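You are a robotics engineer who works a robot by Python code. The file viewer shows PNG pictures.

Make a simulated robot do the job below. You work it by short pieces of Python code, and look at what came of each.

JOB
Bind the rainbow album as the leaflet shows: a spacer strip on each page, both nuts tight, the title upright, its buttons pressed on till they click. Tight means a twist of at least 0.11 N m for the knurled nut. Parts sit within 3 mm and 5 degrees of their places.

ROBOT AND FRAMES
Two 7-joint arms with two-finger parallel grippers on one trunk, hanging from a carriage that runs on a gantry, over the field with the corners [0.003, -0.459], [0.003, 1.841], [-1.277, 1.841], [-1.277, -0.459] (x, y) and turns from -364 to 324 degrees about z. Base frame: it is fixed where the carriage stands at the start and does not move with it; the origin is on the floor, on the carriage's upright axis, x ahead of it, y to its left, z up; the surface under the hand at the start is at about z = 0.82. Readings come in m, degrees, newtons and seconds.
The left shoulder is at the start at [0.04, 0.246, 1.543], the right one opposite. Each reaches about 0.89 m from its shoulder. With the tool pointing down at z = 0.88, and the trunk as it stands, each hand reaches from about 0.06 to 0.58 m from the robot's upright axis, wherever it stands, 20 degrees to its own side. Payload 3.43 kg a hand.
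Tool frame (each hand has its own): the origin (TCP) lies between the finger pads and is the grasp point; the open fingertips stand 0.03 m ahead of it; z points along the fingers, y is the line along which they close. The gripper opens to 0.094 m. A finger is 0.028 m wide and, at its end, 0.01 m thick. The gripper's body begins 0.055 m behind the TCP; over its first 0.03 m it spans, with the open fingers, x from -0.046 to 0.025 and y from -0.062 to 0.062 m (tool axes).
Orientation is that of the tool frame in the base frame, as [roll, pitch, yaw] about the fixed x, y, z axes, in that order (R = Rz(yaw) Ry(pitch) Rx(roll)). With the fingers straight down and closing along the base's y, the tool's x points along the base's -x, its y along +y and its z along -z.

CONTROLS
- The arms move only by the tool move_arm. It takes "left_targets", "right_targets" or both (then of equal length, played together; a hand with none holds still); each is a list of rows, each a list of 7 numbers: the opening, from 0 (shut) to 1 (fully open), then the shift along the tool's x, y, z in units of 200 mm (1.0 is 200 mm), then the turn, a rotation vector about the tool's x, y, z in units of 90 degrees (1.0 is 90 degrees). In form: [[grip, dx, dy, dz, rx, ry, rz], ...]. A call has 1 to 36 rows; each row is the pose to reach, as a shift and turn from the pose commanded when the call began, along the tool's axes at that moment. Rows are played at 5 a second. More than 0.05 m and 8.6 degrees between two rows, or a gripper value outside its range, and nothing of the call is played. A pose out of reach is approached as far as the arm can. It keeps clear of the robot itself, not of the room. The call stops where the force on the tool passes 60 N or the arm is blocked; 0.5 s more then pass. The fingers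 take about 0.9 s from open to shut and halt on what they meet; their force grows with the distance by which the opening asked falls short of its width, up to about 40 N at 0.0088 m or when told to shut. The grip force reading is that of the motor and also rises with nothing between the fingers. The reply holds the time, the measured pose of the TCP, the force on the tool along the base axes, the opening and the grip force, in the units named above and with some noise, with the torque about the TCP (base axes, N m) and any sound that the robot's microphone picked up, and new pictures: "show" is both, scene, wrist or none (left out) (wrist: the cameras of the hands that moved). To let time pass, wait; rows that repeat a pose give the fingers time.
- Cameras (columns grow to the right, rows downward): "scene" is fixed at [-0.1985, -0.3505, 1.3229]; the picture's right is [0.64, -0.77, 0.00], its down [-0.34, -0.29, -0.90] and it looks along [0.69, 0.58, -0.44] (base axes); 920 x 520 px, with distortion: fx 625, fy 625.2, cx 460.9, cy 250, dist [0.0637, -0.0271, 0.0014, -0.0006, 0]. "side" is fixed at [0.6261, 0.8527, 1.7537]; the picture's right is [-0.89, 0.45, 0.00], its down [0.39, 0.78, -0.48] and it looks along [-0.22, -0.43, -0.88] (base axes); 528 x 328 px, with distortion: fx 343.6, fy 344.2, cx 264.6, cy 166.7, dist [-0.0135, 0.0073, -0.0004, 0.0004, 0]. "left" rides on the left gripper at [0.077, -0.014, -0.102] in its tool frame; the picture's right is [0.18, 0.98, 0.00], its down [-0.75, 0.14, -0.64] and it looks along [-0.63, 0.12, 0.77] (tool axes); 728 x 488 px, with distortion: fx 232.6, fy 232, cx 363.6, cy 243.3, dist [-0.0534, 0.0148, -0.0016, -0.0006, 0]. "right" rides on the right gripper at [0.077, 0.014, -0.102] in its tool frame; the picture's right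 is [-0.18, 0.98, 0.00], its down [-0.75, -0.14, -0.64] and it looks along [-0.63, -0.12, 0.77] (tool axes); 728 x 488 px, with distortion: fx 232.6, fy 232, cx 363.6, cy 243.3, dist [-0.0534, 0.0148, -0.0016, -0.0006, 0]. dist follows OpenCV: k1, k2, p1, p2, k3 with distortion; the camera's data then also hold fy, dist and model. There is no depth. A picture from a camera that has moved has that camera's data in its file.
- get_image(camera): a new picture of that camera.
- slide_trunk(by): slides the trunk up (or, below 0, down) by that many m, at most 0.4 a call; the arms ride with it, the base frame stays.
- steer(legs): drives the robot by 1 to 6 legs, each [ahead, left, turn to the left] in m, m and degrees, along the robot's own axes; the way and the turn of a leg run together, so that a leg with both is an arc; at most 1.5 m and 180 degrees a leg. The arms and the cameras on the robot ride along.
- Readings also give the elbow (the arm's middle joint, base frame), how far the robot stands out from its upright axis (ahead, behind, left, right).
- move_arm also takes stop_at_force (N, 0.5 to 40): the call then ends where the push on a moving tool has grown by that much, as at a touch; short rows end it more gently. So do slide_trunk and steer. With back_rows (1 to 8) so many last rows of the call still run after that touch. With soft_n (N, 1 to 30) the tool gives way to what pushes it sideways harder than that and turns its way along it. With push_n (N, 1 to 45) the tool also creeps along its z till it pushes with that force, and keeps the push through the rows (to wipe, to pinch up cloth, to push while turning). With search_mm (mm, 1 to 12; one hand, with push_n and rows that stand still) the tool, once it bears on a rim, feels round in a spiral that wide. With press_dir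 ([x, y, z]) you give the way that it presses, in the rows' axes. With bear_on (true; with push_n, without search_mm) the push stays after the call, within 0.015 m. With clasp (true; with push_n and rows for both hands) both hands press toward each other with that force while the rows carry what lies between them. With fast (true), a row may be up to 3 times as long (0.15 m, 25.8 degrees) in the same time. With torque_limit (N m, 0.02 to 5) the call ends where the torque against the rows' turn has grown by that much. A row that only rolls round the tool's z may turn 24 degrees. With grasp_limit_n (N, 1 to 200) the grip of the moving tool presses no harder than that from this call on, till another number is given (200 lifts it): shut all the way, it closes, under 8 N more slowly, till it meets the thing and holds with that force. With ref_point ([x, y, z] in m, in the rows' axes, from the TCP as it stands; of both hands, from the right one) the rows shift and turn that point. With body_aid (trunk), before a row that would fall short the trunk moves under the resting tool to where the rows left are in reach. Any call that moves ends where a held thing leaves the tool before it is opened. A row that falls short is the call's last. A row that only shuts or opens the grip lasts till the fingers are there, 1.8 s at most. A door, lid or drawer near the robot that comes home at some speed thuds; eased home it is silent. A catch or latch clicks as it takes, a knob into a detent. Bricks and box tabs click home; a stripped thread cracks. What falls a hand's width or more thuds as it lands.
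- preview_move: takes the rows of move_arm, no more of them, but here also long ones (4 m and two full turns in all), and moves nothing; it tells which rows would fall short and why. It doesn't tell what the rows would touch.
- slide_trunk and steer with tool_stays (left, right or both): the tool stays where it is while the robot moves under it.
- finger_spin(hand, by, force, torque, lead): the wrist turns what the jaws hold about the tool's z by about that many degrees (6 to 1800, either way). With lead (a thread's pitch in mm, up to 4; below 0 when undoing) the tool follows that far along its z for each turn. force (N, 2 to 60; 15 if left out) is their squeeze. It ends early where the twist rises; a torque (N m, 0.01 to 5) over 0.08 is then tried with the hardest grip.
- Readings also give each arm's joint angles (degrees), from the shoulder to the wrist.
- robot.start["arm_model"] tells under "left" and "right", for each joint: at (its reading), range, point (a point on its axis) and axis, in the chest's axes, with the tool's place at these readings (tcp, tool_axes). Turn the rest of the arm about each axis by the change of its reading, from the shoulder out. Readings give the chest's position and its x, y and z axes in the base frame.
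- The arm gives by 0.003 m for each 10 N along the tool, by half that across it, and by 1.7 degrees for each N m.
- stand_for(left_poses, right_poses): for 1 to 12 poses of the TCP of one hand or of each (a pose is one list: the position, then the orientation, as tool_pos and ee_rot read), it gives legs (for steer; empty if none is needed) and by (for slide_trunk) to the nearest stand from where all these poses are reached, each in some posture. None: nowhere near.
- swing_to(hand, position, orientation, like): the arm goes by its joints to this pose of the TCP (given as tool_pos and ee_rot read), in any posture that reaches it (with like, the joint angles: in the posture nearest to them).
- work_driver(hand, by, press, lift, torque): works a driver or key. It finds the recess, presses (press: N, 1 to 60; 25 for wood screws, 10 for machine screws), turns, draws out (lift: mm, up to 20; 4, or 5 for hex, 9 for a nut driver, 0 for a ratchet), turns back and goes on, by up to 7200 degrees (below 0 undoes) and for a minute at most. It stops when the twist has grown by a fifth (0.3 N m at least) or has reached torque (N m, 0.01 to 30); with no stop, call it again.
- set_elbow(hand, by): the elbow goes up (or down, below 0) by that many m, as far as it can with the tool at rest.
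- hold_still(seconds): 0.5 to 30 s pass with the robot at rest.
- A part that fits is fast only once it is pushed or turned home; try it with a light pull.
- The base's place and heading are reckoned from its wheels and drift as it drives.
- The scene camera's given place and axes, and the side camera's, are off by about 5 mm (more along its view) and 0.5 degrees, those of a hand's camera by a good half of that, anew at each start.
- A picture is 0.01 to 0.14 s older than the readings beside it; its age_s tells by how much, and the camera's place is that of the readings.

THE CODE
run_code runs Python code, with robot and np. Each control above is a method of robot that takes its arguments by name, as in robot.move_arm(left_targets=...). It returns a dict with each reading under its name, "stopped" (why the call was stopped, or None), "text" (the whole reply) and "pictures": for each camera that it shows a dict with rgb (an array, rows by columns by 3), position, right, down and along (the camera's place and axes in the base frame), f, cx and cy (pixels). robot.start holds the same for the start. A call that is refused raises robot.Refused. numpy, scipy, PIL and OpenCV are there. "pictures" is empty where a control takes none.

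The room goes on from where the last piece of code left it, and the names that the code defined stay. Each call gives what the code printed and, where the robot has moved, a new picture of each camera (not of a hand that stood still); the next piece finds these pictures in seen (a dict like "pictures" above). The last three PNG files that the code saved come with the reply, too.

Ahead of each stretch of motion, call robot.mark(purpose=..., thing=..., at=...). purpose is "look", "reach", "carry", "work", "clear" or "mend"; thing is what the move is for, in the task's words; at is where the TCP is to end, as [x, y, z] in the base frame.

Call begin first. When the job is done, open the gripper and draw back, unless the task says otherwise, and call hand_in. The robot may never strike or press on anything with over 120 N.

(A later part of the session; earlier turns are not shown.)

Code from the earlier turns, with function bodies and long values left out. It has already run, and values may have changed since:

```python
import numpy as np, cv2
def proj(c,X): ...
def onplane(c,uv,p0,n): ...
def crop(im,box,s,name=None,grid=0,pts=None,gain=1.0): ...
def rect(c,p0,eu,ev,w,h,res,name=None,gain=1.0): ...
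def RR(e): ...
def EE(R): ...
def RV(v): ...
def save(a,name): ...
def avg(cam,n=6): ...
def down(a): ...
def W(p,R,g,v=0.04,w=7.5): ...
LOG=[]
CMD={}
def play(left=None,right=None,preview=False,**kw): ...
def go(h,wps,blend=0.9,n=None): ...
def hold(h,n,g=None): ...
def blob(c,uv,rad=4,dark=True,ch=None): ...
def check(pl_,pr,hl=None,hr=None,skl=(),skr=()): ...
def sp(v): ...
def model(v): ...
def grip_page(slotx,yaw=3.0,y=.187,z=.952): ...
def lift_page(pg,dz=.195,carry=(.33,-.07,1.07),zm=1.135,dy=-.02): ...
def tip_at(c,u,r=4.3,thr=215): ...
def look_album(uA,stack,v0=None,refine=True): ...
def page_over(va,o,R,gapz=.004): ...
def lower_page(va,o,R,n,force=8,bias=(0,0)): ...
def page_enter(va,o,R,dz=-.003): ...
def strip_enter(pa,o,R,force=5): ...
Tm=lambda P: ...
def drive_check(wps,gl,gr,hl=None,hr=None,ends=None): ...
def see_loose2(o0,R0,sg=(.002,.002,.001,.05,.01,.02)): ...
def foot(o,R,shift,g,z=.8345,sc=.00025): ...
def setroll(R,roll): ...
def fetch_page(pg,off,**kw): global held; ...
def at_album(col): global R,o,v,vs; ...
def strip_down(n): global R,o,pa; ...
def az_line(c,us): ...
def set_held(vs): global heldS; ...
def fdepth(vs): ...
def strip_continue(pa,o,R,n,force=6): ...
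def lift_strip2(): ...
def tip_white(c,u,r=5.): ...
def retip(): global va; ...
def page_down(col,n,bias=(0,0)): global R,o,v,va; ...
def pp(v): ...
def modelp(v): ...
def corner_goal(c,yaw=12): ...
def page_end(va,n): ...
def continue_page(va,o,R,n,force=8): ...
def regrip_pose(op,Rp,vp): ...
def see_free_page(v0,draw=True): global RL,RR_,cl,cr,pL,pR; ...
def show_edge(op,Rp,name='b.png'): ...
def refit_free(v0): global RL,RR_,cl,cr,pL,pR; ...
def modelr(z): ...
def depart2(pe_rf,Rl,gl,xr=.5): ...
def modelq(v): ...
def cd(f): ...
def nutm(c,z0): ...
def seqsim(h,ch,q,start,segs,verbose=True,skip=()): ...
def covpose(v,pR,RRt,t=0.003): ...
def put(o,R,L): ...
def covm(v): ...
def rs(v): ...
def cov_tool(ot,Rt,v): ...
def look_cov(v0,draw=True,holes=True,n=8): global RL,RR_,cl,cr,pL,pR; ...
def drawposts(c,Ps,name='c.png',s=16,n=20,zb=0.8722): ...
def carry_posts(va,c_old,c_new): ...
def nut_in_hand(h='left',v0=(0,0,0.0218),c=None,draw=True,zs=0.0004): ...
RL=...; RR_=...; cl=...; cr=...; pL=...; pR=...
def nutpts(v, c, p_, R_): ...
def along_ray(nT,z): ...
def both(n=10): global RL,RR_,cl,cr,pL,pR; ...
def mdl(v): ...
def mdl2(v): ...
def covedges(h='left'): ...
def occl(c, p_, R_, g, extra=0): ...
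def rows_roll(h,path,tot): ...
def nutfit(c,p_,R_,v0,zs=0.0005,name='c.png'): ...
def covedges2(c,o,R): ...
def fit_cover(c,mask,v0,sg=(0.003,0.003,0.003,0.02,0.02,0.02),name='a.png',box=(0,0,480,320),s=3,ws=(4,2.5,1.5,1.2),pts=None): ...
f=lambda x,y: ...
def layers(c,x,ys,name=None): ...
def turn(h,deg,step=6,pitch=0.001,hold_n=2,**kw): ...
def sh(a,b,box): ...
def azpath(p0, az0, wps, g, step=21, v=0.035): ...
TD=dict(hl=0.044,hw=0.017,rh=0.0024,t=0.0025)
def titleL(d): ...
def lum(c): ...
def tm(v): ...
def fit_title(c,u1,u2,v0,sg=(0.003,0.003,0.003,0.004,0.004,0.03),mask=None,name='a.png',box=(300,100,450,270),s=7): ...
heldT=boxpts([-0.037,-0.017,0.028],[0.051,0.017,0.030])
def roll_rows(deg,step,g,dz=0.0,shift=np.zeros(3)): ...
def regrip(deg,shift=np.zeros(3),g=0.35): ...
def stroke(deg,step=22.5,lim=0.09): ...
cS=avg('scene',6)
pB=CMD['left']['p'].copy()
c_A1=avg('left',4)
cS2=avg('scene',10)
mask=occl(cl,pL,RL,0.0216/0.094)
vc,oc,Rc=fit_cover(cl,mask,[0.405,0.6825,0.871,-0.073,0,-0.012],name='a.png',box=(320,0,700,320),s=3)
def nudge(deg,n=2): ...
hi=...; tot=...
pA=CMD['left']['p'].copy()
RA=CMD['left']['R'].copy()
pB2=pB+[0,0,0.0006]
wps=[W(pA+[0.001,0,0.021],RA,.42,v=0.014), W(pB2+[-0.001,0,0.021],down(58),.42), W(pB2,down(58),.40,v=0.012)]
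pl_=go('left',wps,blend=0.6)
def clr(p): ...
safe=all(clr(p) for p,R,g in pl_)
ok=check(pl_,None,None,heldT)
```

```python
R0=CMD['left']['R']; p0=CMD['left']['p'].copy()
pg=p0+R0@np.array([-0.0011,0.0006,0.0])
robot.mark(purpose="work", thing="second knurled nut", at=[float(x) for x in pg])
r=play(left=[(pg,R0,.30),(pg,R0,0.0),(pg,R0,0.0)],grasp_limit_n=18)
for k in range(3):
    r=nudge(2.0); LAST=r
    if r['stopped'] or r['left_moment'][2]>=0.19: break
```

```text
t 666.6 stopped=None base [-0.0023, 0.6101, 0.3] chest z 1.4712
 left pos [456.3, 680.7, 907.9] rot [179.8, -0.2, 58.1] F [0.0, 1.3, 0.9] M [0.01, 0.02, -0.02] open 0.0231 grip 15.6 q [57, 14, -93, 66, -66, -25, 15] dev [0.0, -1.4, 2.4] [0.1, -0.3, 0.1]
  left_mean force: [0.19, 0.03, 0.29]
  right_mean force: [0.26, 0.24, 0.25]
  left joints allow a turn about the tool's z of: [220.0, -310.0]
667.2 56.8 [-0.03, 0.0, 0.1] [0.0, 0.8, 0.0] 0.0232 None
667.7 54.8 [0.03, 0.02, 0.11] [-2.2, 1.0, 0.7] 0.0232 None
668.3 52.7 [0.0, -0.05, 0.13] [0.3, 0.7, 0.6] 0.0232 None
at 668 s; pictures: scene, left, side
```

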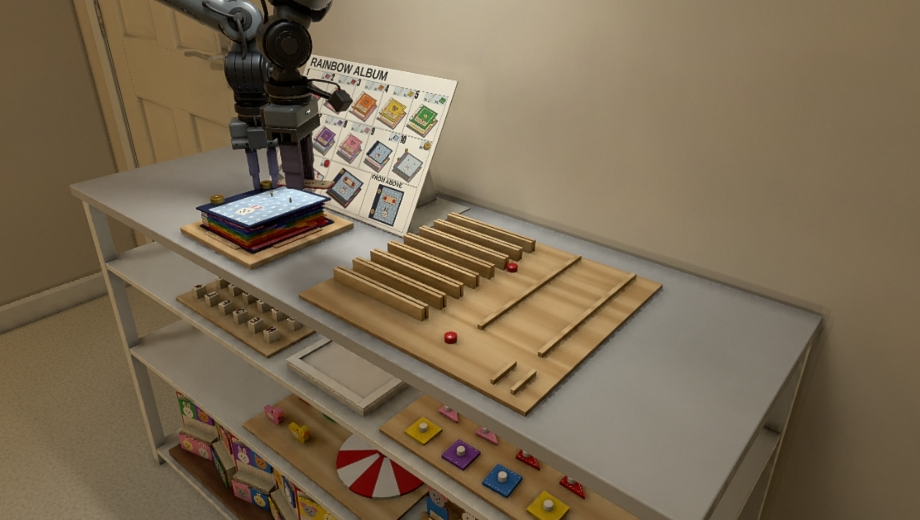

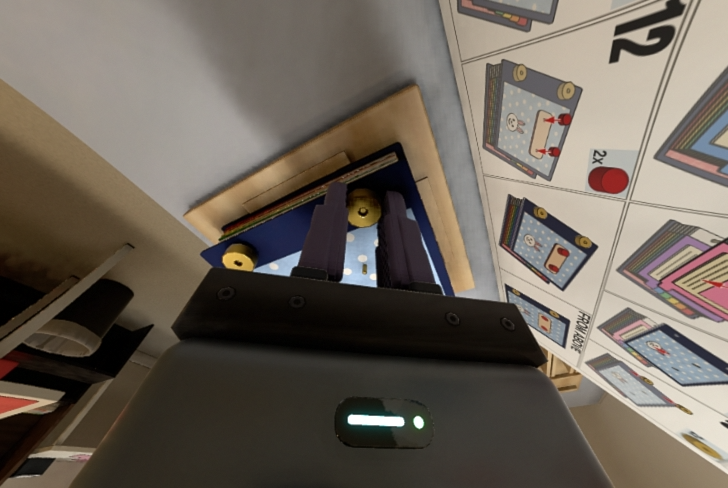

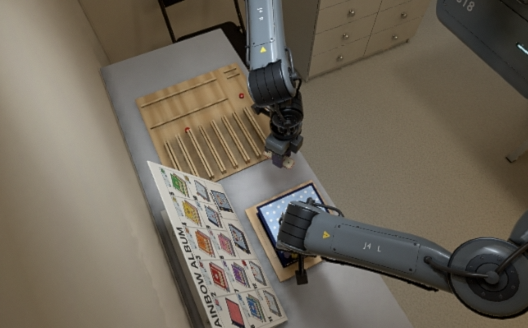

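```python
c_B0=avg('left',4)
hi=0; hist=[]
for k in range(10):
    r=nudge(4.0); LAST=r; hist.append(r['left_moment'][2])
    if r['stopped'] or hist[-1]>=0.22 or (len(hist)>1 and np.mean(hist[-2:])>=0.185): break
c_B1=avg('left',4)
a=crop(c_B0['rgb'],(330,175,400,245),9,gain=2.0); b=crop(c_B1['rgb'],(330,175,400,245),9,gain=2.0)
save(np.hstack([np.array(a),np.array(b)]),'a.png')
```

```text
669.1 48.3 [-0.01, 0.0, 0.06] [0.8, -1.4, 0.0] 0.0231 None
670.4 44.2 [0.05, 0.08, -0.05] [-0.2, 1.0, 0.0] 0.0231 None
671.7 40.1 [0.04, 0.03, 0.0] [-1.5, 1.7, 0.6] 0.0223 None
672.8 36.0 [0.05, 0.03, -0.02] [-2.0, 2.7, -0.4] 0.0218 None
674.1 32.4 [0.08, 0.07, 0.07] [-1.8, 1.1, 1.1] 0.0217 None
674.8 28.9 [0.0, 0.05, 0.25] [-0.7, 1.7, -1.0] 0.0217 None
at 675 s; pictures: scene, left, side, a.png
```

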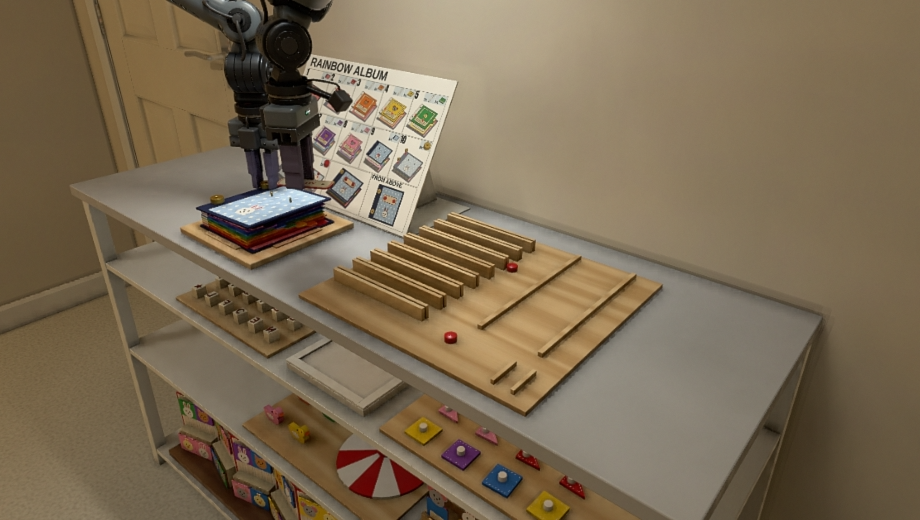

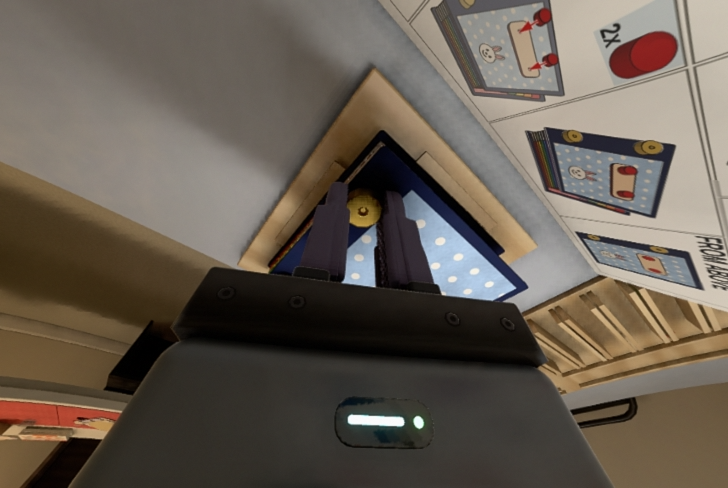

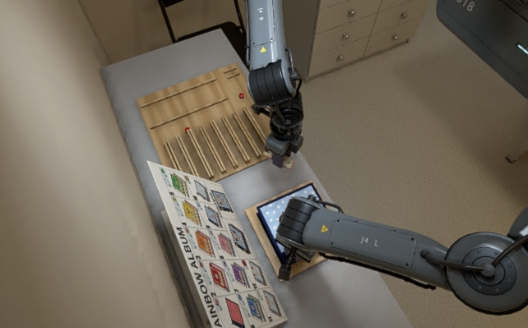

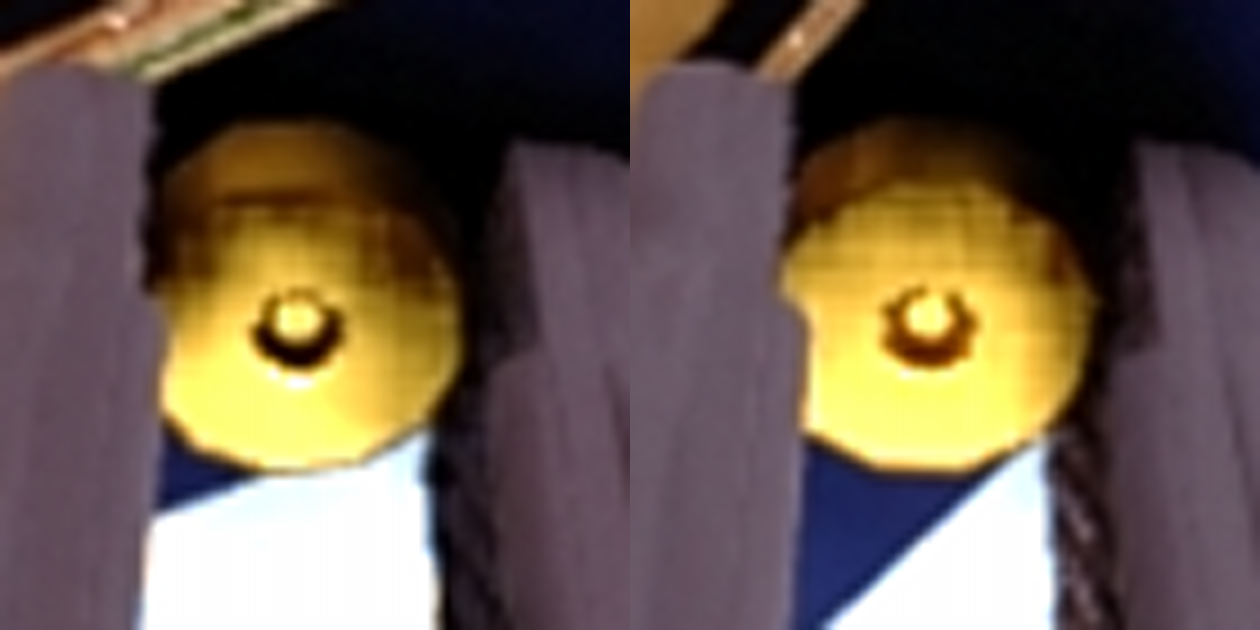

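```python
robot.mark(purpose="clear", thing="second knurled nut", at=[0.43,0.80,1.0])
r=play(left=hold('left',1,.42))
p0=CMD['left']['p'].copy(); R0=CMD['left']['R'].copy()
pl_=go('left',[W(p0+[0,0.001,0.024],R0,.42,v=0.014), W(np.array([0.43,0.80,1.0]),down(75),.42)],blend=0.7)
for p,R,g in pl_[:4]: print(np.round((p-p0)*1000,1))
Rc0=RV([-3.9,0,-1.0])
Rt=Rc0@down(270)
print(np.round(Rt,3))
oc0=np.array([0.4055,0.6835,0.8715])
sc=oc0+Rc0@np.array([0.0303,-0.0825,0])
pfin=sc-Rt@np.array([0.0071,-0.00055,0.030])
print(sc,pfin)
phov=pfin+np.array([-0.012,-0.020,0.040])
pr_=go('right',[W(phov,Rt,0,v=0.022)])
print(len(pl_),len(pr_))
n=max(len(pl_),len(pr_)+2)
pr2=hold('right',n-len(pr_))+pr_
pl2=pl_+[pl_[-1]]*(n-len(pl_))
ok=check(pl2,pr2,None,heldT); print(ok,n)
```

```text
t 675.5 stopped=None base [-0.0023, 0.6101, 0.3] chest z 1.4712
 left pos [457.0, 680.1, 907.1] rot [-179.9, -0.5, 28.3] F [0.4, 0.5, -0.1] M [0.0, 0.0, -0.01] open 0.0398 grip 0.1 q [61, 13, -100, 66, -63, -20, -10] dev [0.7, -2.0, 1.6] [0.3, -0.4, 0.3]
  left_mean force: [-0.54, 0.89, -1.09]
  right_mean force: [0.17, 0.04, -0.03]
  left joints allow a turn about the tool's z of: [190.0, -340.0]
[-0.   0.5  7.9]
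[-0.7  3.6 19.5]
[-3.1 14.5 31.3]
[-6.8 31.3 42.3]
[[-0.017 -1.    -0.001]
 [-0.998  0.017 -0.068]
 [ 0.068 -0.001 -0.998]]
[0.4344 0.6007 0.8771] [0.4339 0.6098 0.9066]
10 9
left     11 err 0@0 lim 13@7 arm 134leaf@0 body 60leaf@0 fin 44album@0 [70, 37, -100, 96, -69, -18, 42] [0.31 1.04 1.37]
right    11 err 0@0 lim 14@0 arm 180leaf@10 body 127leaf@10 fin 77album@10 held 75album@10 [68, 6, -107, 73, -69, -17, 70] [0.35 0.36 1.33]
gap 84 every row is in reach
True 11
at 676 s; pictures: scene, left, side
```

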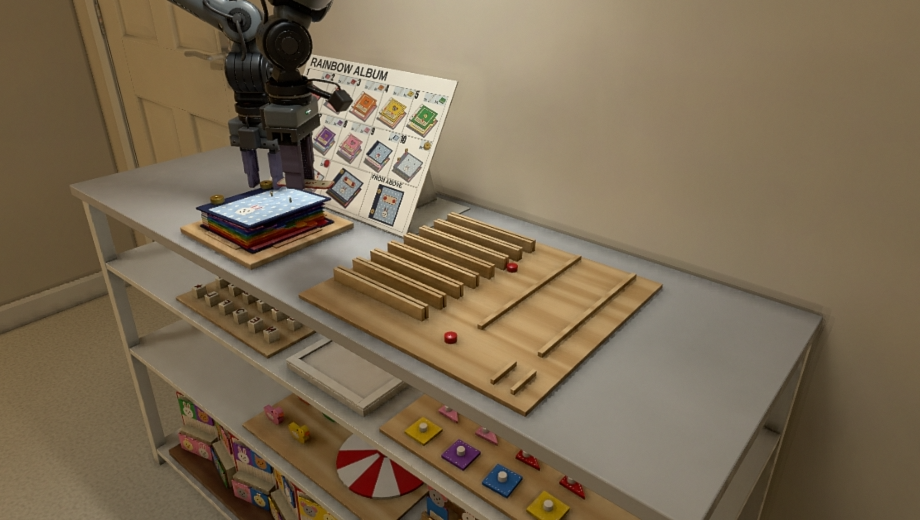

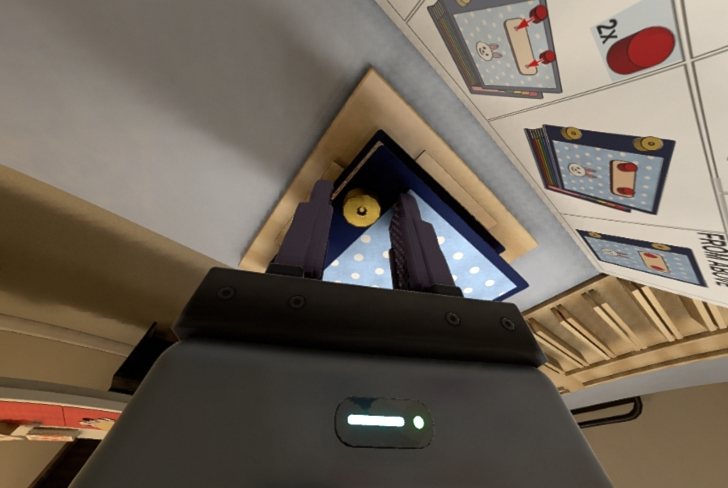

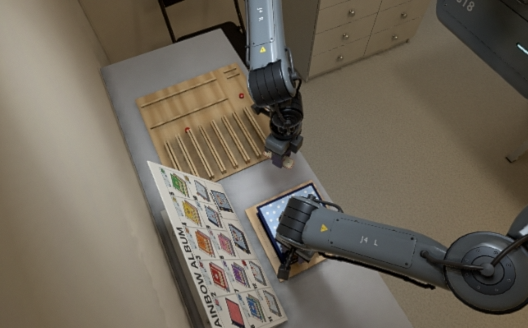

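```python
print(c_A1['position'], c_A1.keys())
e=[e for e in LOG if abs(e.get('time_s',0)-661.5)<0.01][-1]
pA_=np.array(e['left_tool_pos']); RA_=EE(e['left_ee_rot']) 
mask=occl(c_A1,pA_,RA_,0.0216/0.094)
vc,oc,Rc=fit_cover(c_A1,mask,vc,name=None)
cd(rect)
cd(blob)
```

```text
[0.4109 0.7399 1.0062] dict_keys(['position', 'right', 'down', 'along', 'f', 'cx', 'cy', 'fy', 'dist', 'model', 'age_s', 'rgb'])
Traceback (most recent call last):
  File "code238", line 3, in <module>
    pA_=np.array(e['left_tool_pos']); RA_=EE(e['left_ee_rot'])
                                          ~~^^^^^^^^^^^^^^^^^^
ValueError: Expected `matrix` to have shape (3, 3) or (N, 3, 3), got (3,)
at 676 s; pictures: none, as the robot has not moved
```

```python
RA_=RR(e['left_ee_rot'])
mask=occl(c_A1,pA_,RA_,0.0216/0.094)
vc,oc,Rc=fit_cover(c_A1,mask,vc,name=None)
res=0.0002
gx=np.arange(0.090,-0.090,-res); gy=np.arange(0.016,-0.162,-res)   # rows: +x up ; cols: +y left
def covrect(c,o,R,gx=gx,gy=gy,z=0):
    X,Y=np.meshgrid(gx,gy,indexing='ij')
    P=np.stack([X,Y,0*X+z],-1).reshape(-1,3)@R.T+o
    u=proj(c,P).reshape(X.shape+(2,)).astype(np.float32)
    return cv2.remap(np.asarray(c['rgb'],np.float32),u[...,0],u[...,1],cv2.INTER_CUBIC)
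im=covrect(c_A1,oc,Rc)
save(np.clip(im,0,255).astype(np.uint8),'a.png')
imA=im
```

```text
edges [113] of [176] median px 0.16
 cover [405.53 685.75 872.58] [-3.82 -0.49 -1.  ] holes [[353.54, 686.64, 872.11], [457.52, 684.86, 873.06]]
at 676 s; pictures: a.png
```

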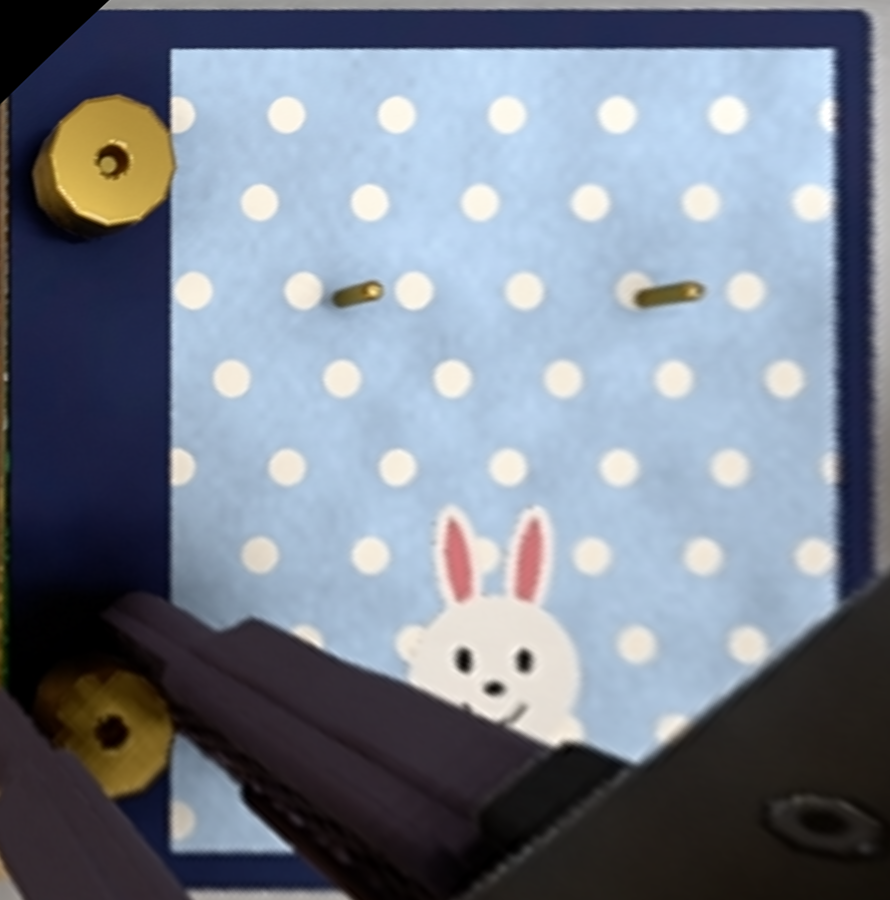

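```python
from scipy import ndimage as ndi
from scipy.optimize import least_squares
def finddots(im,gx=gx,gy=gy):
    t=im[...,0]/np.maximum(im[...,2],1)
    m=(t>0.93)&(t<1.25)&(im[...,2]>110)&(im[...,1]>0.88*im[...,0])
    lab,n=ndi.label(m); out=[]
    for i in range(1,n+1):
        ys,xs=np.nonzero(lab==i)
        if 700<len(ys)<1700:
            C=np.cov(np.stack([ys,xs])); w=np.linalg.eigvalsh(C)
            if w[1]/w[0]<1.35: out.append((gx[0]-ys.mean()*res, gy[0]-xs.mean()*res, len(ys)))
    return np.array(out)
D=finddots(imA); print(np.round(D*[1000,1000,1],2))
row=np.round((0.067-D[:,0])/0.0176).astype(int)
off0={0:-0.0414,1:-0.036,2:-0.0448,3:-0.0304}
col=np.array([round((off0[r%4]-y)/0.0221) for r,y in zip(row,D[:,1])])
def lat(v,row,col): return np.stack([v[0]-v[1]*row, np.array([v[3+r%4] for r in row])-v[2]*col],1)
s_=least_squares(lambda v:((lat(v,row,col)-D[:,:2])*1000).ravel(),[0.067,0.0176,0.0221]+[off0[k] for k in range(4)],loss='soft_l1',f_scale=0.15)
print(np.round(s_.x*1000,3), np.round(s_.fun.reshape(-1,2),2).T)
LV=s_.x
rr_,cc_=np.meshgrid(np.arange(0,9),np.arange(-1,6),indexing='ij')
DOT=lat(LV,rr_.ravel(),cc_.ravel()); DOT=DOT[(DOT[:,1]<-0.0222)&(DOT[:,1]>-0.1468)&(np.abs(DOT[:,0])<0.0765)]
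DOT=np.c_[DOT,np.zeros(len(DOT))]
save(np.clip(cv2.resize(imA[240:350,270:740],None,fx=3,fy=3,interpolation=cv2.INTER_CUBIC),0,255).astype(np.uint8),'a.png')
```

```text
[[  67.13  -63.25 1053.  ]
 [  67.09  -41.24 1059.  ]
 [  67.1   -85.33 1040.  ]
 [  67.13 -107.38 1042.  ]
 [  67.1  -129.51 1036.  ]
 [  49.58  -35.86 1073.  ]
 [  49.56  -57.86 1069.  ]
 [  49.55  -79.95 1028.  ]
 [  49.52 -102.04 1038.  ]
 [  49.55 -124.13 1027.  ]
 [  49.51 -146.42 1062.  ]
 [  31.94  -22.59 1126.  ]
 [  31.91  -44.66 1129.  ]
 [  31.9   -66.73 1110.  ]
 [  31.87  -88.87 1090.  ]
 [  31.85 -133.09 1087.  ]
 [  14.36  -30.27 1108.  ]
 [  14.35  -52.36 1102.  ]
 [  14.35  -74.45 1116.  ]
 [  14.28  -96.58 1105.  ]
 [  14.27 -118.74 1088.  ]
 [  14.24 -140.86 1142.  ]
 [  -3.38  -41.33 1072.  ]
 [  -3.39  -63.46 1079.  ]
 [  -3.42  -85.61 1093.  ]
 [  -3.46 -107.77 1100.  ]
 [  -3.51 -129.94 1088.  ]
 [ -20.94  -35.89 1082.  ]
 [ -21.05  -58.02 1104.  ]
 [ -21.15 -102.29 1103.  ]
 [ -21.22 -124.54 1112.  ]
 [ -21.28 -146.9  1165.  ]
 [ -38.87 -111.29 1138.  ]]
[ 67.178  17.651  22.122 -41.249 -35.842 -44.669 -30.235] [[ 0.05  0.08  0.08  0.05  0.08 -0.05 -0.03 -0.02  0.01 -0.02  0.02 -0.07 -0.03 -0.02  0.01  0.02 -0.13 -0.13 -0.13 -0.06 -0.05 -0.02 -0.05 -0.03 -0.01  0.03
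   0.09 -0.14 -0.03  0.07  0.14  0.2   0.15]
 [-0.12 -0.01 -0.16 -0.24 -0.22  0.02 -0.1  -0.14 -0.17 -0.2  -0.03  0.04 -0.01 -0.06 -0.04 -0.07  0.03 -0.   -0.03 -0.02  0.01  0.01  0.08  0.08  0.12  0.15
   0.21  0.05  0.06  0.08  0.21  0.45  0.26]]
at 676 s; pictures: a.png
```

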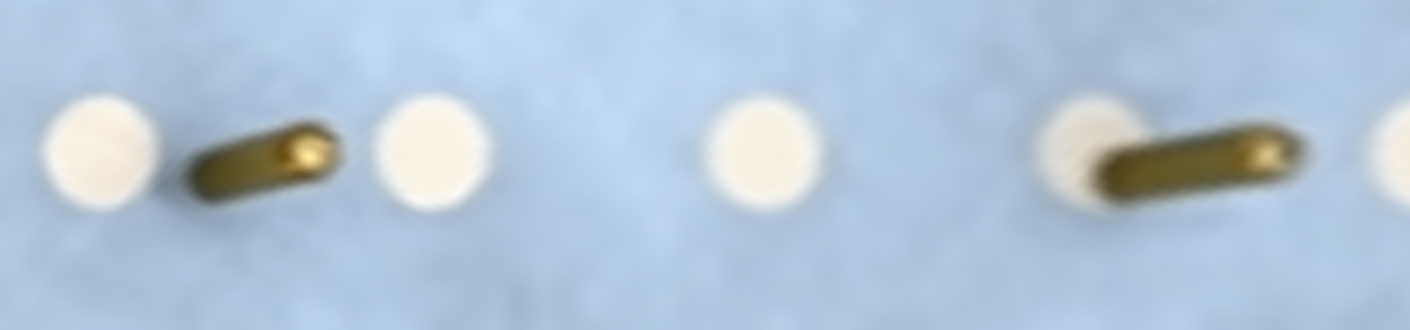

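```python
from scipy.spatial.transform import Rotation as Rot
U=proj(c_A1,np.c_[D[:,:2],np.zeros(len(D))]@Rc.T+oc)
def f(v):
    L=np.r_[0.0668,v[6],0.022,-0.041,v[7:10]]
    P=np.c_[lat(L,row,col),np.zeros(len(row))]
    return (proj(c_A1,P@Rot.from_rotvec(v[3:6]).as_matrix().T+v[:3])-U).ravel()
s_=least_squares(f,np.r_[vc,0.0176,-0.0356,-0.0444,-0.030],loss='soft_l1',f_scale=0.1,x_scale=1e-3)
v=s_.x; print(np.round(v[:3]*1000,2),np.round(np.degrees(v[3:6]),2),np.round(v[6:]*1000,3),np.std(s_.fun))
LV=np.r_[0.0668,v[6],0.022,-0.041,v[7:10]]
DOT=lat(LV,rr_.ravel(),cc_.ravel()); DOT=DOT[(DOT[:,1]<-0.0218)&(DOT[:,1]>-0.1462)&(np.abs(DOT[:,0])<0.0765)]
DOT=np.c_[DOT,np.zeros(len(DOT))]
oc=v[:3]; Rc=Rot.from_rotvec(v[3:6]).as_matrix()
gx2=np.arange(0.040,0.020,-0.0001); gy2=np.arange(-0.040,-0.135,-0.0001)
im=covrect(c_A1,oc,Rc,gx2,gy2); im=np.clip(im,0,255).astype(np.uint8)
im=cv2.resize(im,None,fx=1.5,fy=1.5,interpolation=cv2.INTER_CUBIC)
camc=(np.array(c_A1['position'])-oc)@Rc
ST=np.array([[0.0301,-0.0520,0],[0.0301,-0.1120,0]])
for s in ST:
    for z,r_ in [(0,0.00175),(0.0075,0.00175),(0.0092,0.0002)]:
        for a in np.linspace(0,2*np.pi,24,endpoint=False):
            P=s+[r_*np.cos(a),r_*np.sin(a),z]; Q=camc+(P-camc)*(camc[2]/(camc[2]-z))
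            cv2.circle(im,(int((gy2[0]-Q[1])/0.0001*1.5),int((gx2[0]-Q[0])/0.0001*1.5)),1,(255,0,0),-1)
save(im,'a.png')
```

```text
[406.01 685.48 872.57] [-4.07 -0.17 -1.11] [ 17.631 -35.569 -44.356 -29.983] 0.044501569641019936
at 676 s; pictures: a.png
```

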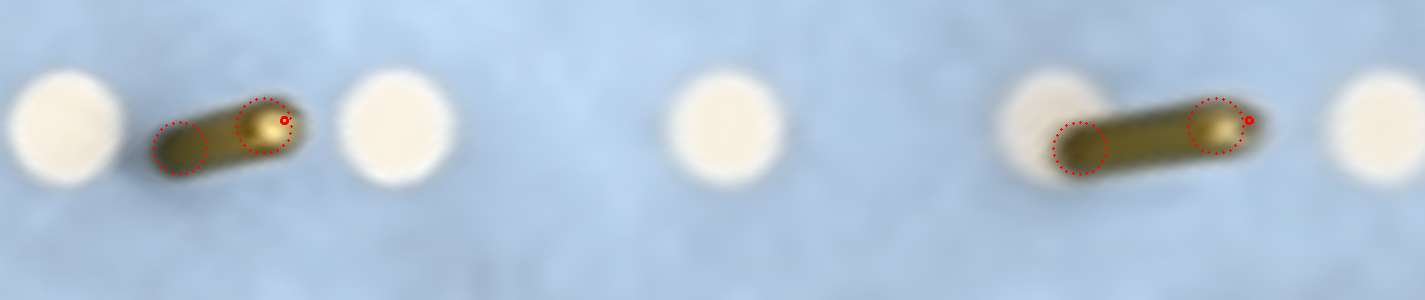

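```python
ST=np.array([[0.0300,-0.0520,0],[0.0300,-0.1120,0]])
def fit_dots(c,v0,name='a.png',it=3,tol=0.007,prior=(0.005,0.005,0.005,0.02,0.02,0.02)):
    v=np.array(v0,float)
    for k in range(it):
        o=v[:3];R=Rot.from_rotvec(v[3:6]).as_matrix()
        im=covrect(c,o,R); D=finddots(im)
        if len(D)==0: print('no dots'); save(np.clip(im,0,255).astype(np.uint8),name); return v,o,R
        d=np.linalg.norm(D[:,None,:2]-DOT[None,:,:2],axis=2); j=d.argmin(1); ok=d.min(1)<(tol if k==0 else 0.0008)
        if k>0:
            med=np.median(D[ok,2]); ok&=np.abs(D[:,2]/med-1)<0.14
        U=proj(c,np.c_[D[ok,:2],np.zeros(ok.sum())]@R.T+o); P=DOT[j[ok]]
        def f(w): return np.r_[(proj(c,P@Rot.from_rotvec(w[3:6]).as_matrix().T+w[:3])-U).ravel()/0.1,(w-np.array(v0))/np.array(prior)]
        s=least_squares(f,v,loss='soft_l1',x_scale=1e-3); v=s.x
    o=v[:3];R=Rot.from_rotvec(v[3:6]).as_matrix()
    J=s.jac; sd=np.sqrt(np.diag(np.linalg.inv(J.T@J)))
    print(' dots',ok.sum(),'rms px',round(np.std(s.fun[:-6])*0.1,3),np.round(o*1000,2),np.round(np.degrees(v[3:6]),2),'sd',np.round(sd[:3]*1000,2),np.round(np.degrees(sd[3:]),2))
    if name:
        im=np.clip(covrect(c,o,R),0,255).astype(np.uint8).copy()
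        for p in np.vstack([P]): cv2.circle(im,(int((gy[0]-p[1])/res),int((gx[0]-p[0])/res)),2,(0,160,0),-1)
        for p in ST: cv2.circle(im,(int((gy[0]-p[1])/res),int((gx[0]-p[0])/res)),10,(255,0,0),1)
        save(im,name)
    return v,o,R
vdot=np.r_[oc,Rot.from_matrix(Rc).as_rotvec()]
both(6)
vR,oR,RcR=fit_dots(cr,np.r_[0.4055,0.684,0.872,vdot[3:]])
```

```text
dots 11 rms px 0.036 [403.95 683.47 872.01] [-3.75  0.14 -1.34] sd [0.15 0.21 0.27] [0.15 0.12 0.09]
at 676 s; pictures: a.png
```

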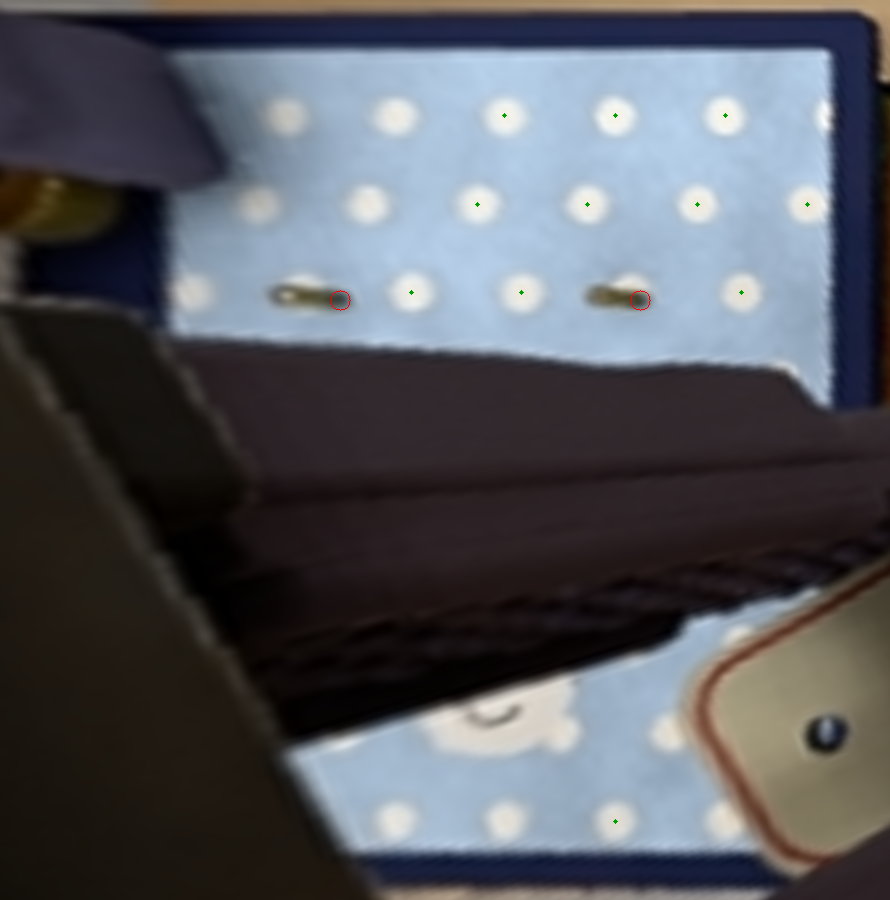

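```python
cd(fit_title); print(TD)
Rcv=RV([-3.9,0,-1.2]); ocv=np.array([0.4045,0.6838,0.872])
Rt=Rcv@down(270)
sc=ocv+Rcv@ST.mean(0)
pfin=sc-Rt@np.array([0.0071,-0.00055,0.030])
phov=pfin+Rcv[:,2]*0.021
pr_=go('right',[W(phov+[-0.004,-0.012,0.016],Rt,0,v=0.024),W(phov,Rt,0,v=0.012)])
n=max(len(pl_),len(pr_)+2)
pr2=hold('right',n-len(pr_))+pr_+[pr_[-1]]
pl2=pl_+[pl_[-1]]*(n+1-len(pl_))
ok=check(pl2,pr2,None,heldT); print(ok,n,phov)
if ok:
    robot.mark(purpose="carry", thing="title", at=[float(x) for x in pfin])
    r=play(left=pl2,right=pr2)
    both(8)
    vR,oR,RcR=fit_dots(cr,vR)
```

```text
## fit_title (c, u1, u2, v0, sg=(0.003, 0.003, 0.003, 0.004, 0.004, 0.03), mask=None, name='a.png', box=(300, 100, 450, 270), s=7) 
 blob c u1 4 ('rad',) call3 =>u1 blob c u2 5 ('rad',) call3 =>u2 np .array|self list0 (-0.03, 0, 0) list_extend list0 (0.03, 0, 0) list_extend list2 call1 =>H np .array|self sg call1 =>sg np .array|self v0 float call2 =>v0 
 least_squares H c sg u1 u2 v0 tuple6 <c> make_function set_function_attribute:closure v0 call2 =>s_ 
 c mask tuple2 <c> make_function set_function_attribute:closure =>m 
 fitmodel m np .r_ s_ .x None 3 binary_slice v0 3 5 binary_slice s_ .x 5 [] tuple3 [] sg (1.2, 1.0) ('ws',) call4 unpack_sequence =>v, E 
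 name to_bool pop_jump_if_false:to L1 drawfit c m v call1 0 [] 1 [] E 0 [] box, s name 1.2 ('gain',) call7 
 v ret
{'hl': 0.0439, 'hw': 0.01705, 'rh': 0.0025, 't': 0.0022}
left     14 err 0@0 lim 13@7 arm 134leaf@0 body 60leaf@0 fin 44album@0 [73, 37, -104, 97, -67, -16, 43] [0.31 1.03 1.38]
right    14 err 0@0 lim 14@0 arm 162leaf@12 body 109leaf@12 fin 58album@12 held 57album@12 [66, 0, -108, 64, -67, -16, 66] [0.34 0.39 1.32]
gap 65 every row is in reach
True 13 [0.4324 0.6119 0.928 ]
t 678.4 stopped=None base [-0.0023, 0.6101, 0.3] chest z 1.4714
 left pos [429.5, 797.7, 1002.0] rot [179.7, -0.1, 75.1] F [0.0, 0.5, -0.4] M [0.01, 0.0, -0.02] open 0.0398 grip 0.0 q [65, 37, -92, 96, -74, -22, 41] dev [-0.5, -2.3, 2.0] [0.0, -0.3, 0.1]
 right pos [430.7, 612.7, 927.8] rot [-179.9, -3.9, -91.0] F [-0.1, -0.5, -0.2] M [-0.01, 0.03, 0.03] open 0.0303 grip 11.8 q [60, 2, -96, 62, -72, -25, 60] dev [-1.7, 0.8, -0.2] [-0.0, -0.1, 0.2]
  left joints allow a turn about the tool's z of: [230.0, -130.0]
  right joints allow a turn about the tool's z of: [260.0, -260.0]
 dots 27 rms px 0.061 [403.34 683.38 872.41] [-3.88  0.08 -1.34] sd [0.03 0.01 0.1 ] [0.05 0.06 0.01]
at 678 s; pictures: scene, right, left, side, a.png
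```

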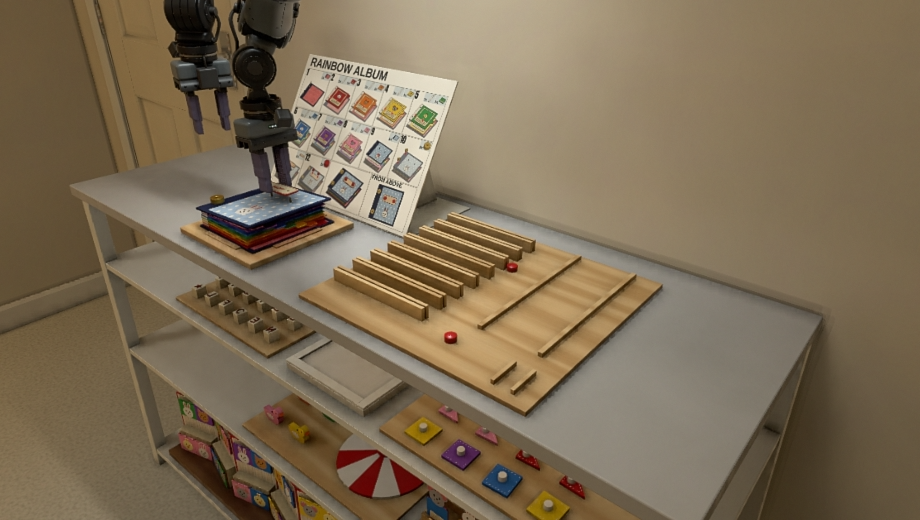

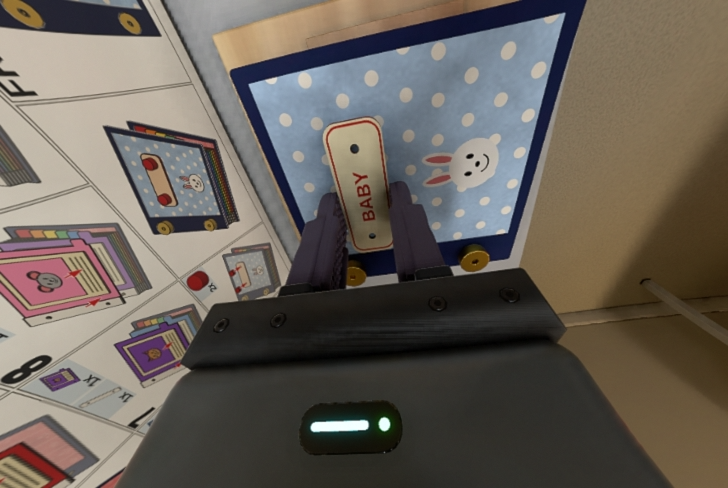

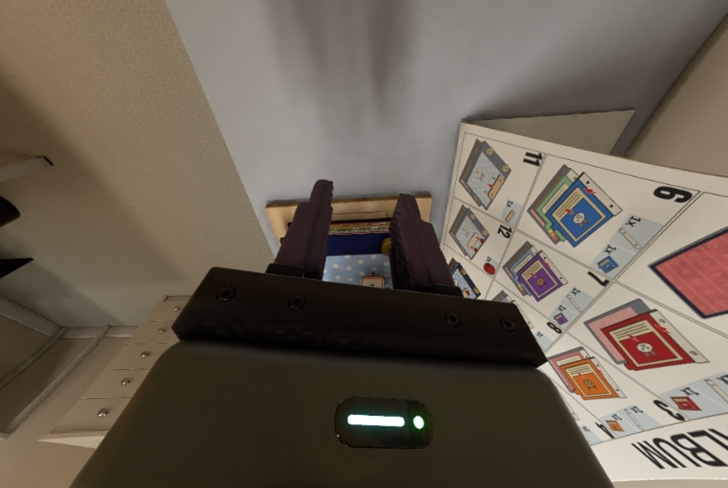

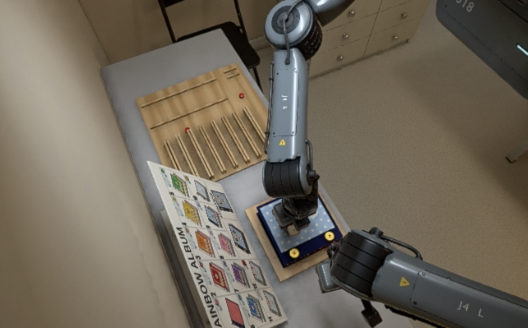

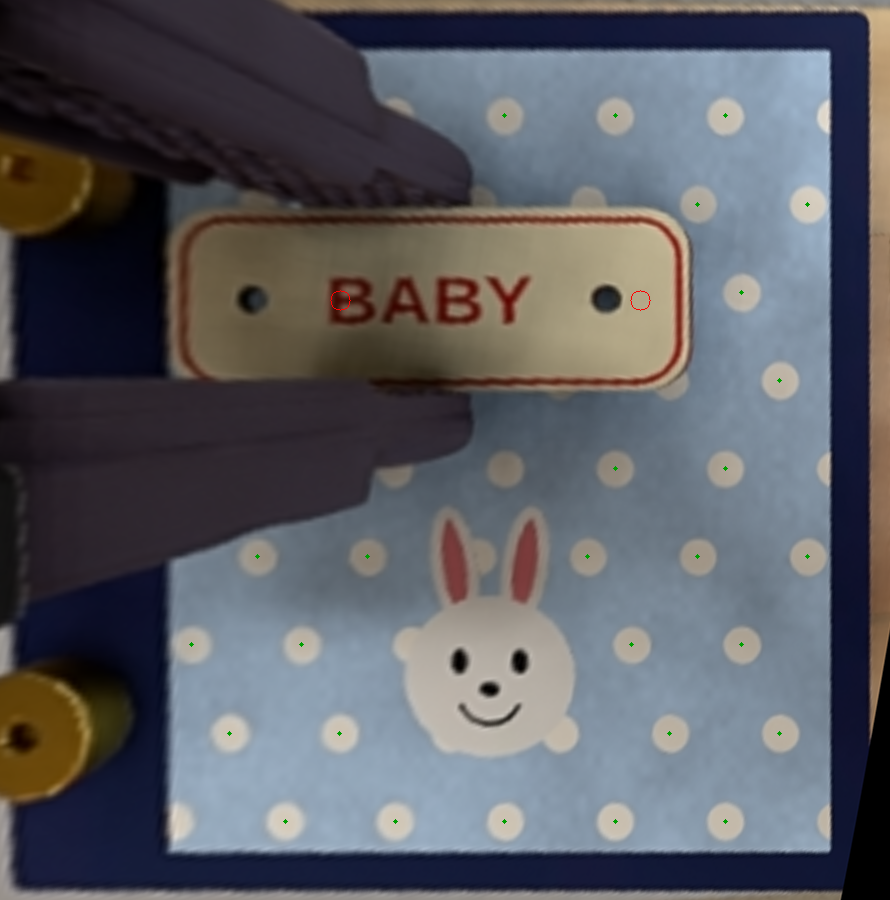

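```python
u1=blob(cr,(371.9,235.8),rad=4); u2=blob(cr,(354.2,148.4),rad=5); print(u1,u2)
# title in cover frame: rectify on planes parallel to the cover and look for the height at which sizes are right
def tplane(h): 
    return [ (onplane(cr,u,oR+RcR[:,2]*h,RcR[:,2])-oR)@RcR for u in (u1,u2)]
for h in (0.021,0.022,0.023,0.024):
    a,b=[np.ravel(x) for x in tplane(h)]; print(h,np.round(a*1000,2),np.round(b*1000,2),round(np.linalg.norm(a-b)*1000,2))
print('tool in cover',np.round((pR-oR)@RcR*1000,2), np.round(np.degrees(Rot.from_matrix(RcR.T@RR_@down(270).T).as_rotvec()),2))
gx3=np.arange(0.055,0.005,-0.0001); gy3=np.arange(-0.030,-0.135,-0.0001)
imT=covrect(cr,oR,RcR,gx3,gy3,z=0.0228)
save(np.clip(imT*1.3,0,255).astype(np.uint8),'a.png')
# red border line positions along the title (for pitch and yaw)
red=(imT[...,0]-imT[...,1])/np.maximum(imT[...,0],1)
for cx_ in (200,280,360,440,700,780,860):
    prof=red[:,cx_-15:cx_+15].mean(1); out=[]
    for lo,hi_ in ((70,140),(360,430)):
        seg_=prof[lo:hi_]; k=seg_.argmax(); a0=max(k-12,0); w=np.clip(seg_[a0:k+13]-0.5*(seg_.max()+np.median(seg_)),0,None); out.append(55-(lo+a0+(w*np.arange(len(w))).sum()/w.sum())*0.1)
    print(round(-30-cx_*0.1,1),np.round(out,2),round(out[0]-out[1],2),round((out[0]+out[1])/2,2))
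```

```text
[371.8406 235.8657] [354.0074 148.4434]
0.021 [ 28.23 -50.4   21.  ] [  28.33 -111.56   21.  ] 61.16
0.022 [ 28.13 -51.18  22.  ] [  28.24 -111.86   22.  ] 60.68
0.023 [ 28.04 -51.96  23.  ] [  28.14 -112.16   23.  ] 60.21
0.024 [ 27.94 -52.74  24.  ] [  28.05 -112.47   24.  ] 59.73
tool in cover [ 27.51 -74.94  50.65] [-0.02 -0.09  0.31]
-50.0 [41.58 13.49] 28.08 27.54
-58.0 [41.48 12.7 ] 28.78 27.09
-66.0 [41.57 12.92] 28.64 27.24
-74.0 [41.54 13.94] 27.6 27.74
-100.0 [41.62 14.08] 27.54 27.85
-108.0 [41.56 14.06] 27.5 27.81
-116.0 [41.56 14.03] 27.53 27.8
at 678 s; pictures: a.png
```

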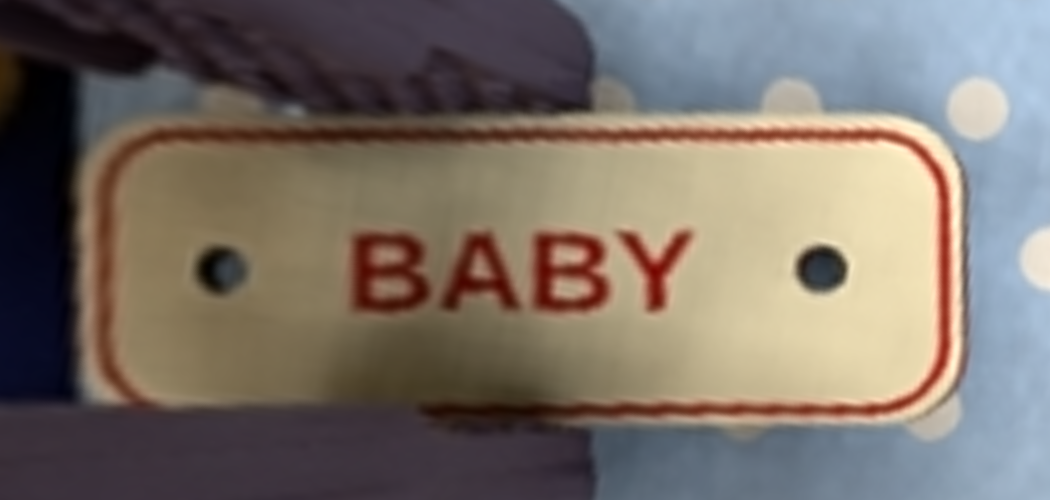

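```python
def title_state(show=True):
    global vR,oR,RcR
    both(6)
    vR,oR,RcR=fit_dots(cr,vR,name=None)
    tc=(pR-oR)@RcR
    h=tc[2]-0.0277
    H=np.array([np.ravel((onplane(cr,u,oR+RcR[:,2]*h,RcR[:,2])-oR)@RcR) for u in (u1,u2)])
    print(' holes in cover',np.round(H*1000,2).tolist(),'err',np.round((ST-H)[:,:2]*1000,2).tolist())
    if show:
        im=covrect(cr,oR,RcR,gx3,gy3,z=h); save(np.clip(im*1.5,0,255).astype(np.uint8),'a.png')
    return H
d=np.array([0.00205,0.0001,-0.0098])
p1=CMD['right']['p']+RcR@d
path=go('right',[W(p1,CMD['right']['R'],0,v=0.005)])
r=play(right=path+[path[-1]]*2)
H=title_state()
```

```text
t 679.9 stopped=None base [-0.0023, 0.6101, 0.3] chest z 1.4714
 right pos [434.1, 611.5, 917.3] rot [-179.9, -3.9, -91.0] F [0.2, -0.7, 0.5] M [0.0, 0.01, 0.0] open 0.0303 grip 11.4 q [59, 1, -97, 60, -71, -25, 58] dev [-0.3, 0.2, -0.9] [-0.0, -0.1, 0.2]
  left_mean force: [0.17, -0.06, -0.35]
  right_mean force: [-0.18, 0.07, 0.17]
  right joints allow a turn about the tool's z of: [250.0, -260.0]
 dots 26 rms px 0.064 [403.37 683.42 872.09] [-3.84  0.06 -1.31] sd [0.03 0.01 0.09] [0.04 0.05 0.01]
 holes in cover [[30.44, -52.15, 12.55], [30.55, -112.39, 12.55]] err [[-0.44, 0.15], [-0.55, 0.39]]
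at 680 s; pictures: scene, right, side, a.png
```

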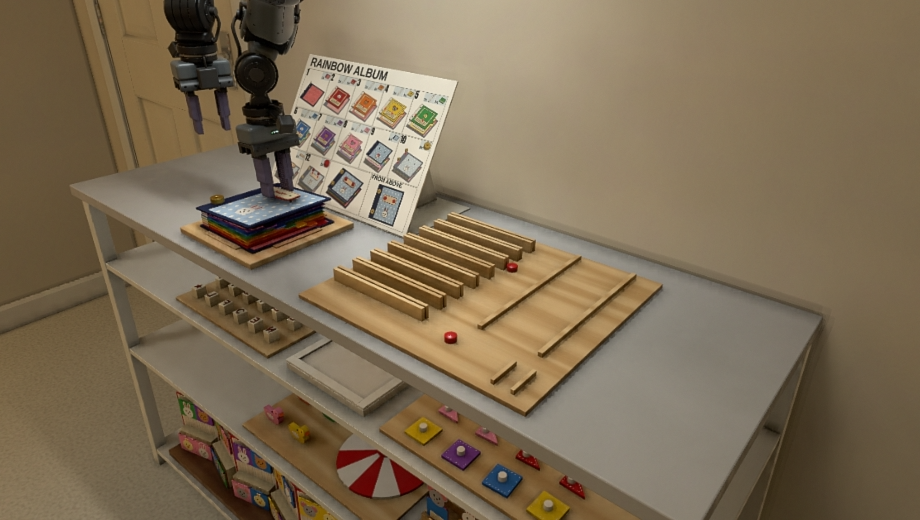

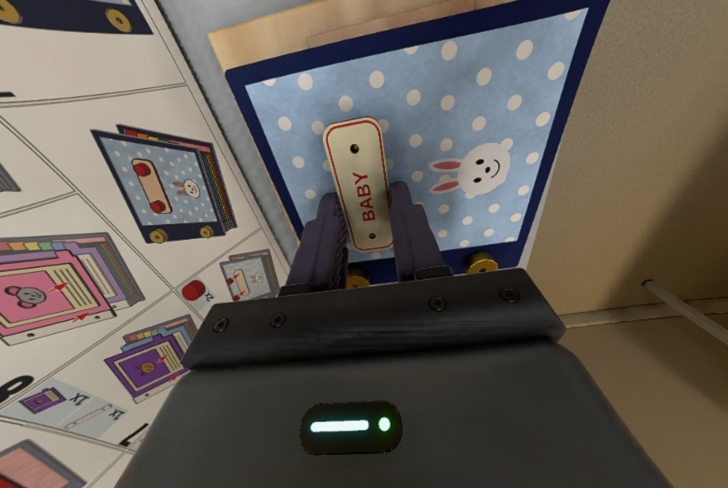

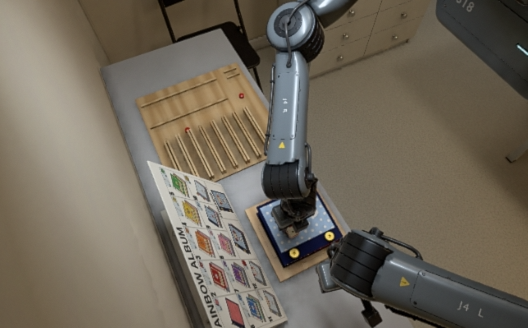

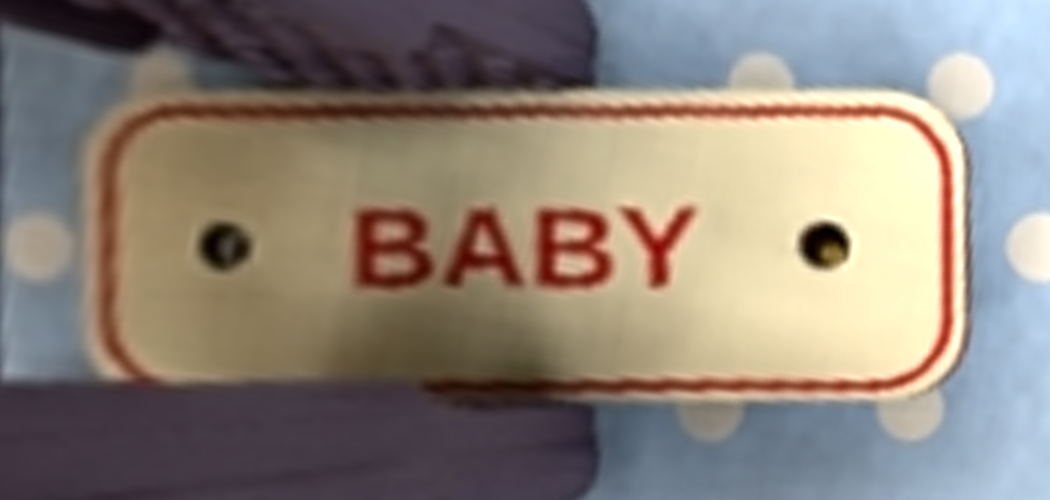

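```python
p0=CMD['right']['p'].copy(); Rr=CMD['right']['R']
rows=[(p0+RcR@np.array([-0.0005,0.0002,-z]),Rr,0) for z in (0.0008,0.002,0.0035,0.005,0.0065,0.008,0.0096)]
r=play(right=rows+[rows[-1]],stop_at_force=3)
H=title_state()
```

```text
t 681.2 stopped=stopped in row 4 (right hand): the force on the tool changed by as much as was asked; the commanded pose now lies on the row's line, as far along as the tool got base [-0.0023, 0.6101, 0.3] chest z 1.4714
 right pos [434.7, 612.3, 915.9] rot [-179.9, -3.9, -91.0] F [-0.8, -0.1, -0.6] M [0.0, -0.03, -0.04] open 0.0303 grip 11.4 q [59, 1, -97, 60, -70, -25, 58] dev [0.8, 1.4, 7.3] [-0.0, -0.1, 0.2]
  right joints allow a turn about the tool's z of: [250.0, -260.0]
  stopped in row 4 (right hand): the force on the tool changed by as much as was asked; the commanded pose now lies on the row's line, as far along as the tool got
 dots 26 rms px 0.067 [404.24 684.1  871.47] [-3.95  0.05 -1.31] sd [0.03 0.01 0.09] [0.04 0.05 0.01]
 holes in cover [[30.22, -51.91, 10.81], [30.32, -112.15, 10.81]] err [[-0.22, -0.09], [-0.32, 0.15]]
at 681 s; pictures: scene, side, a.png
```

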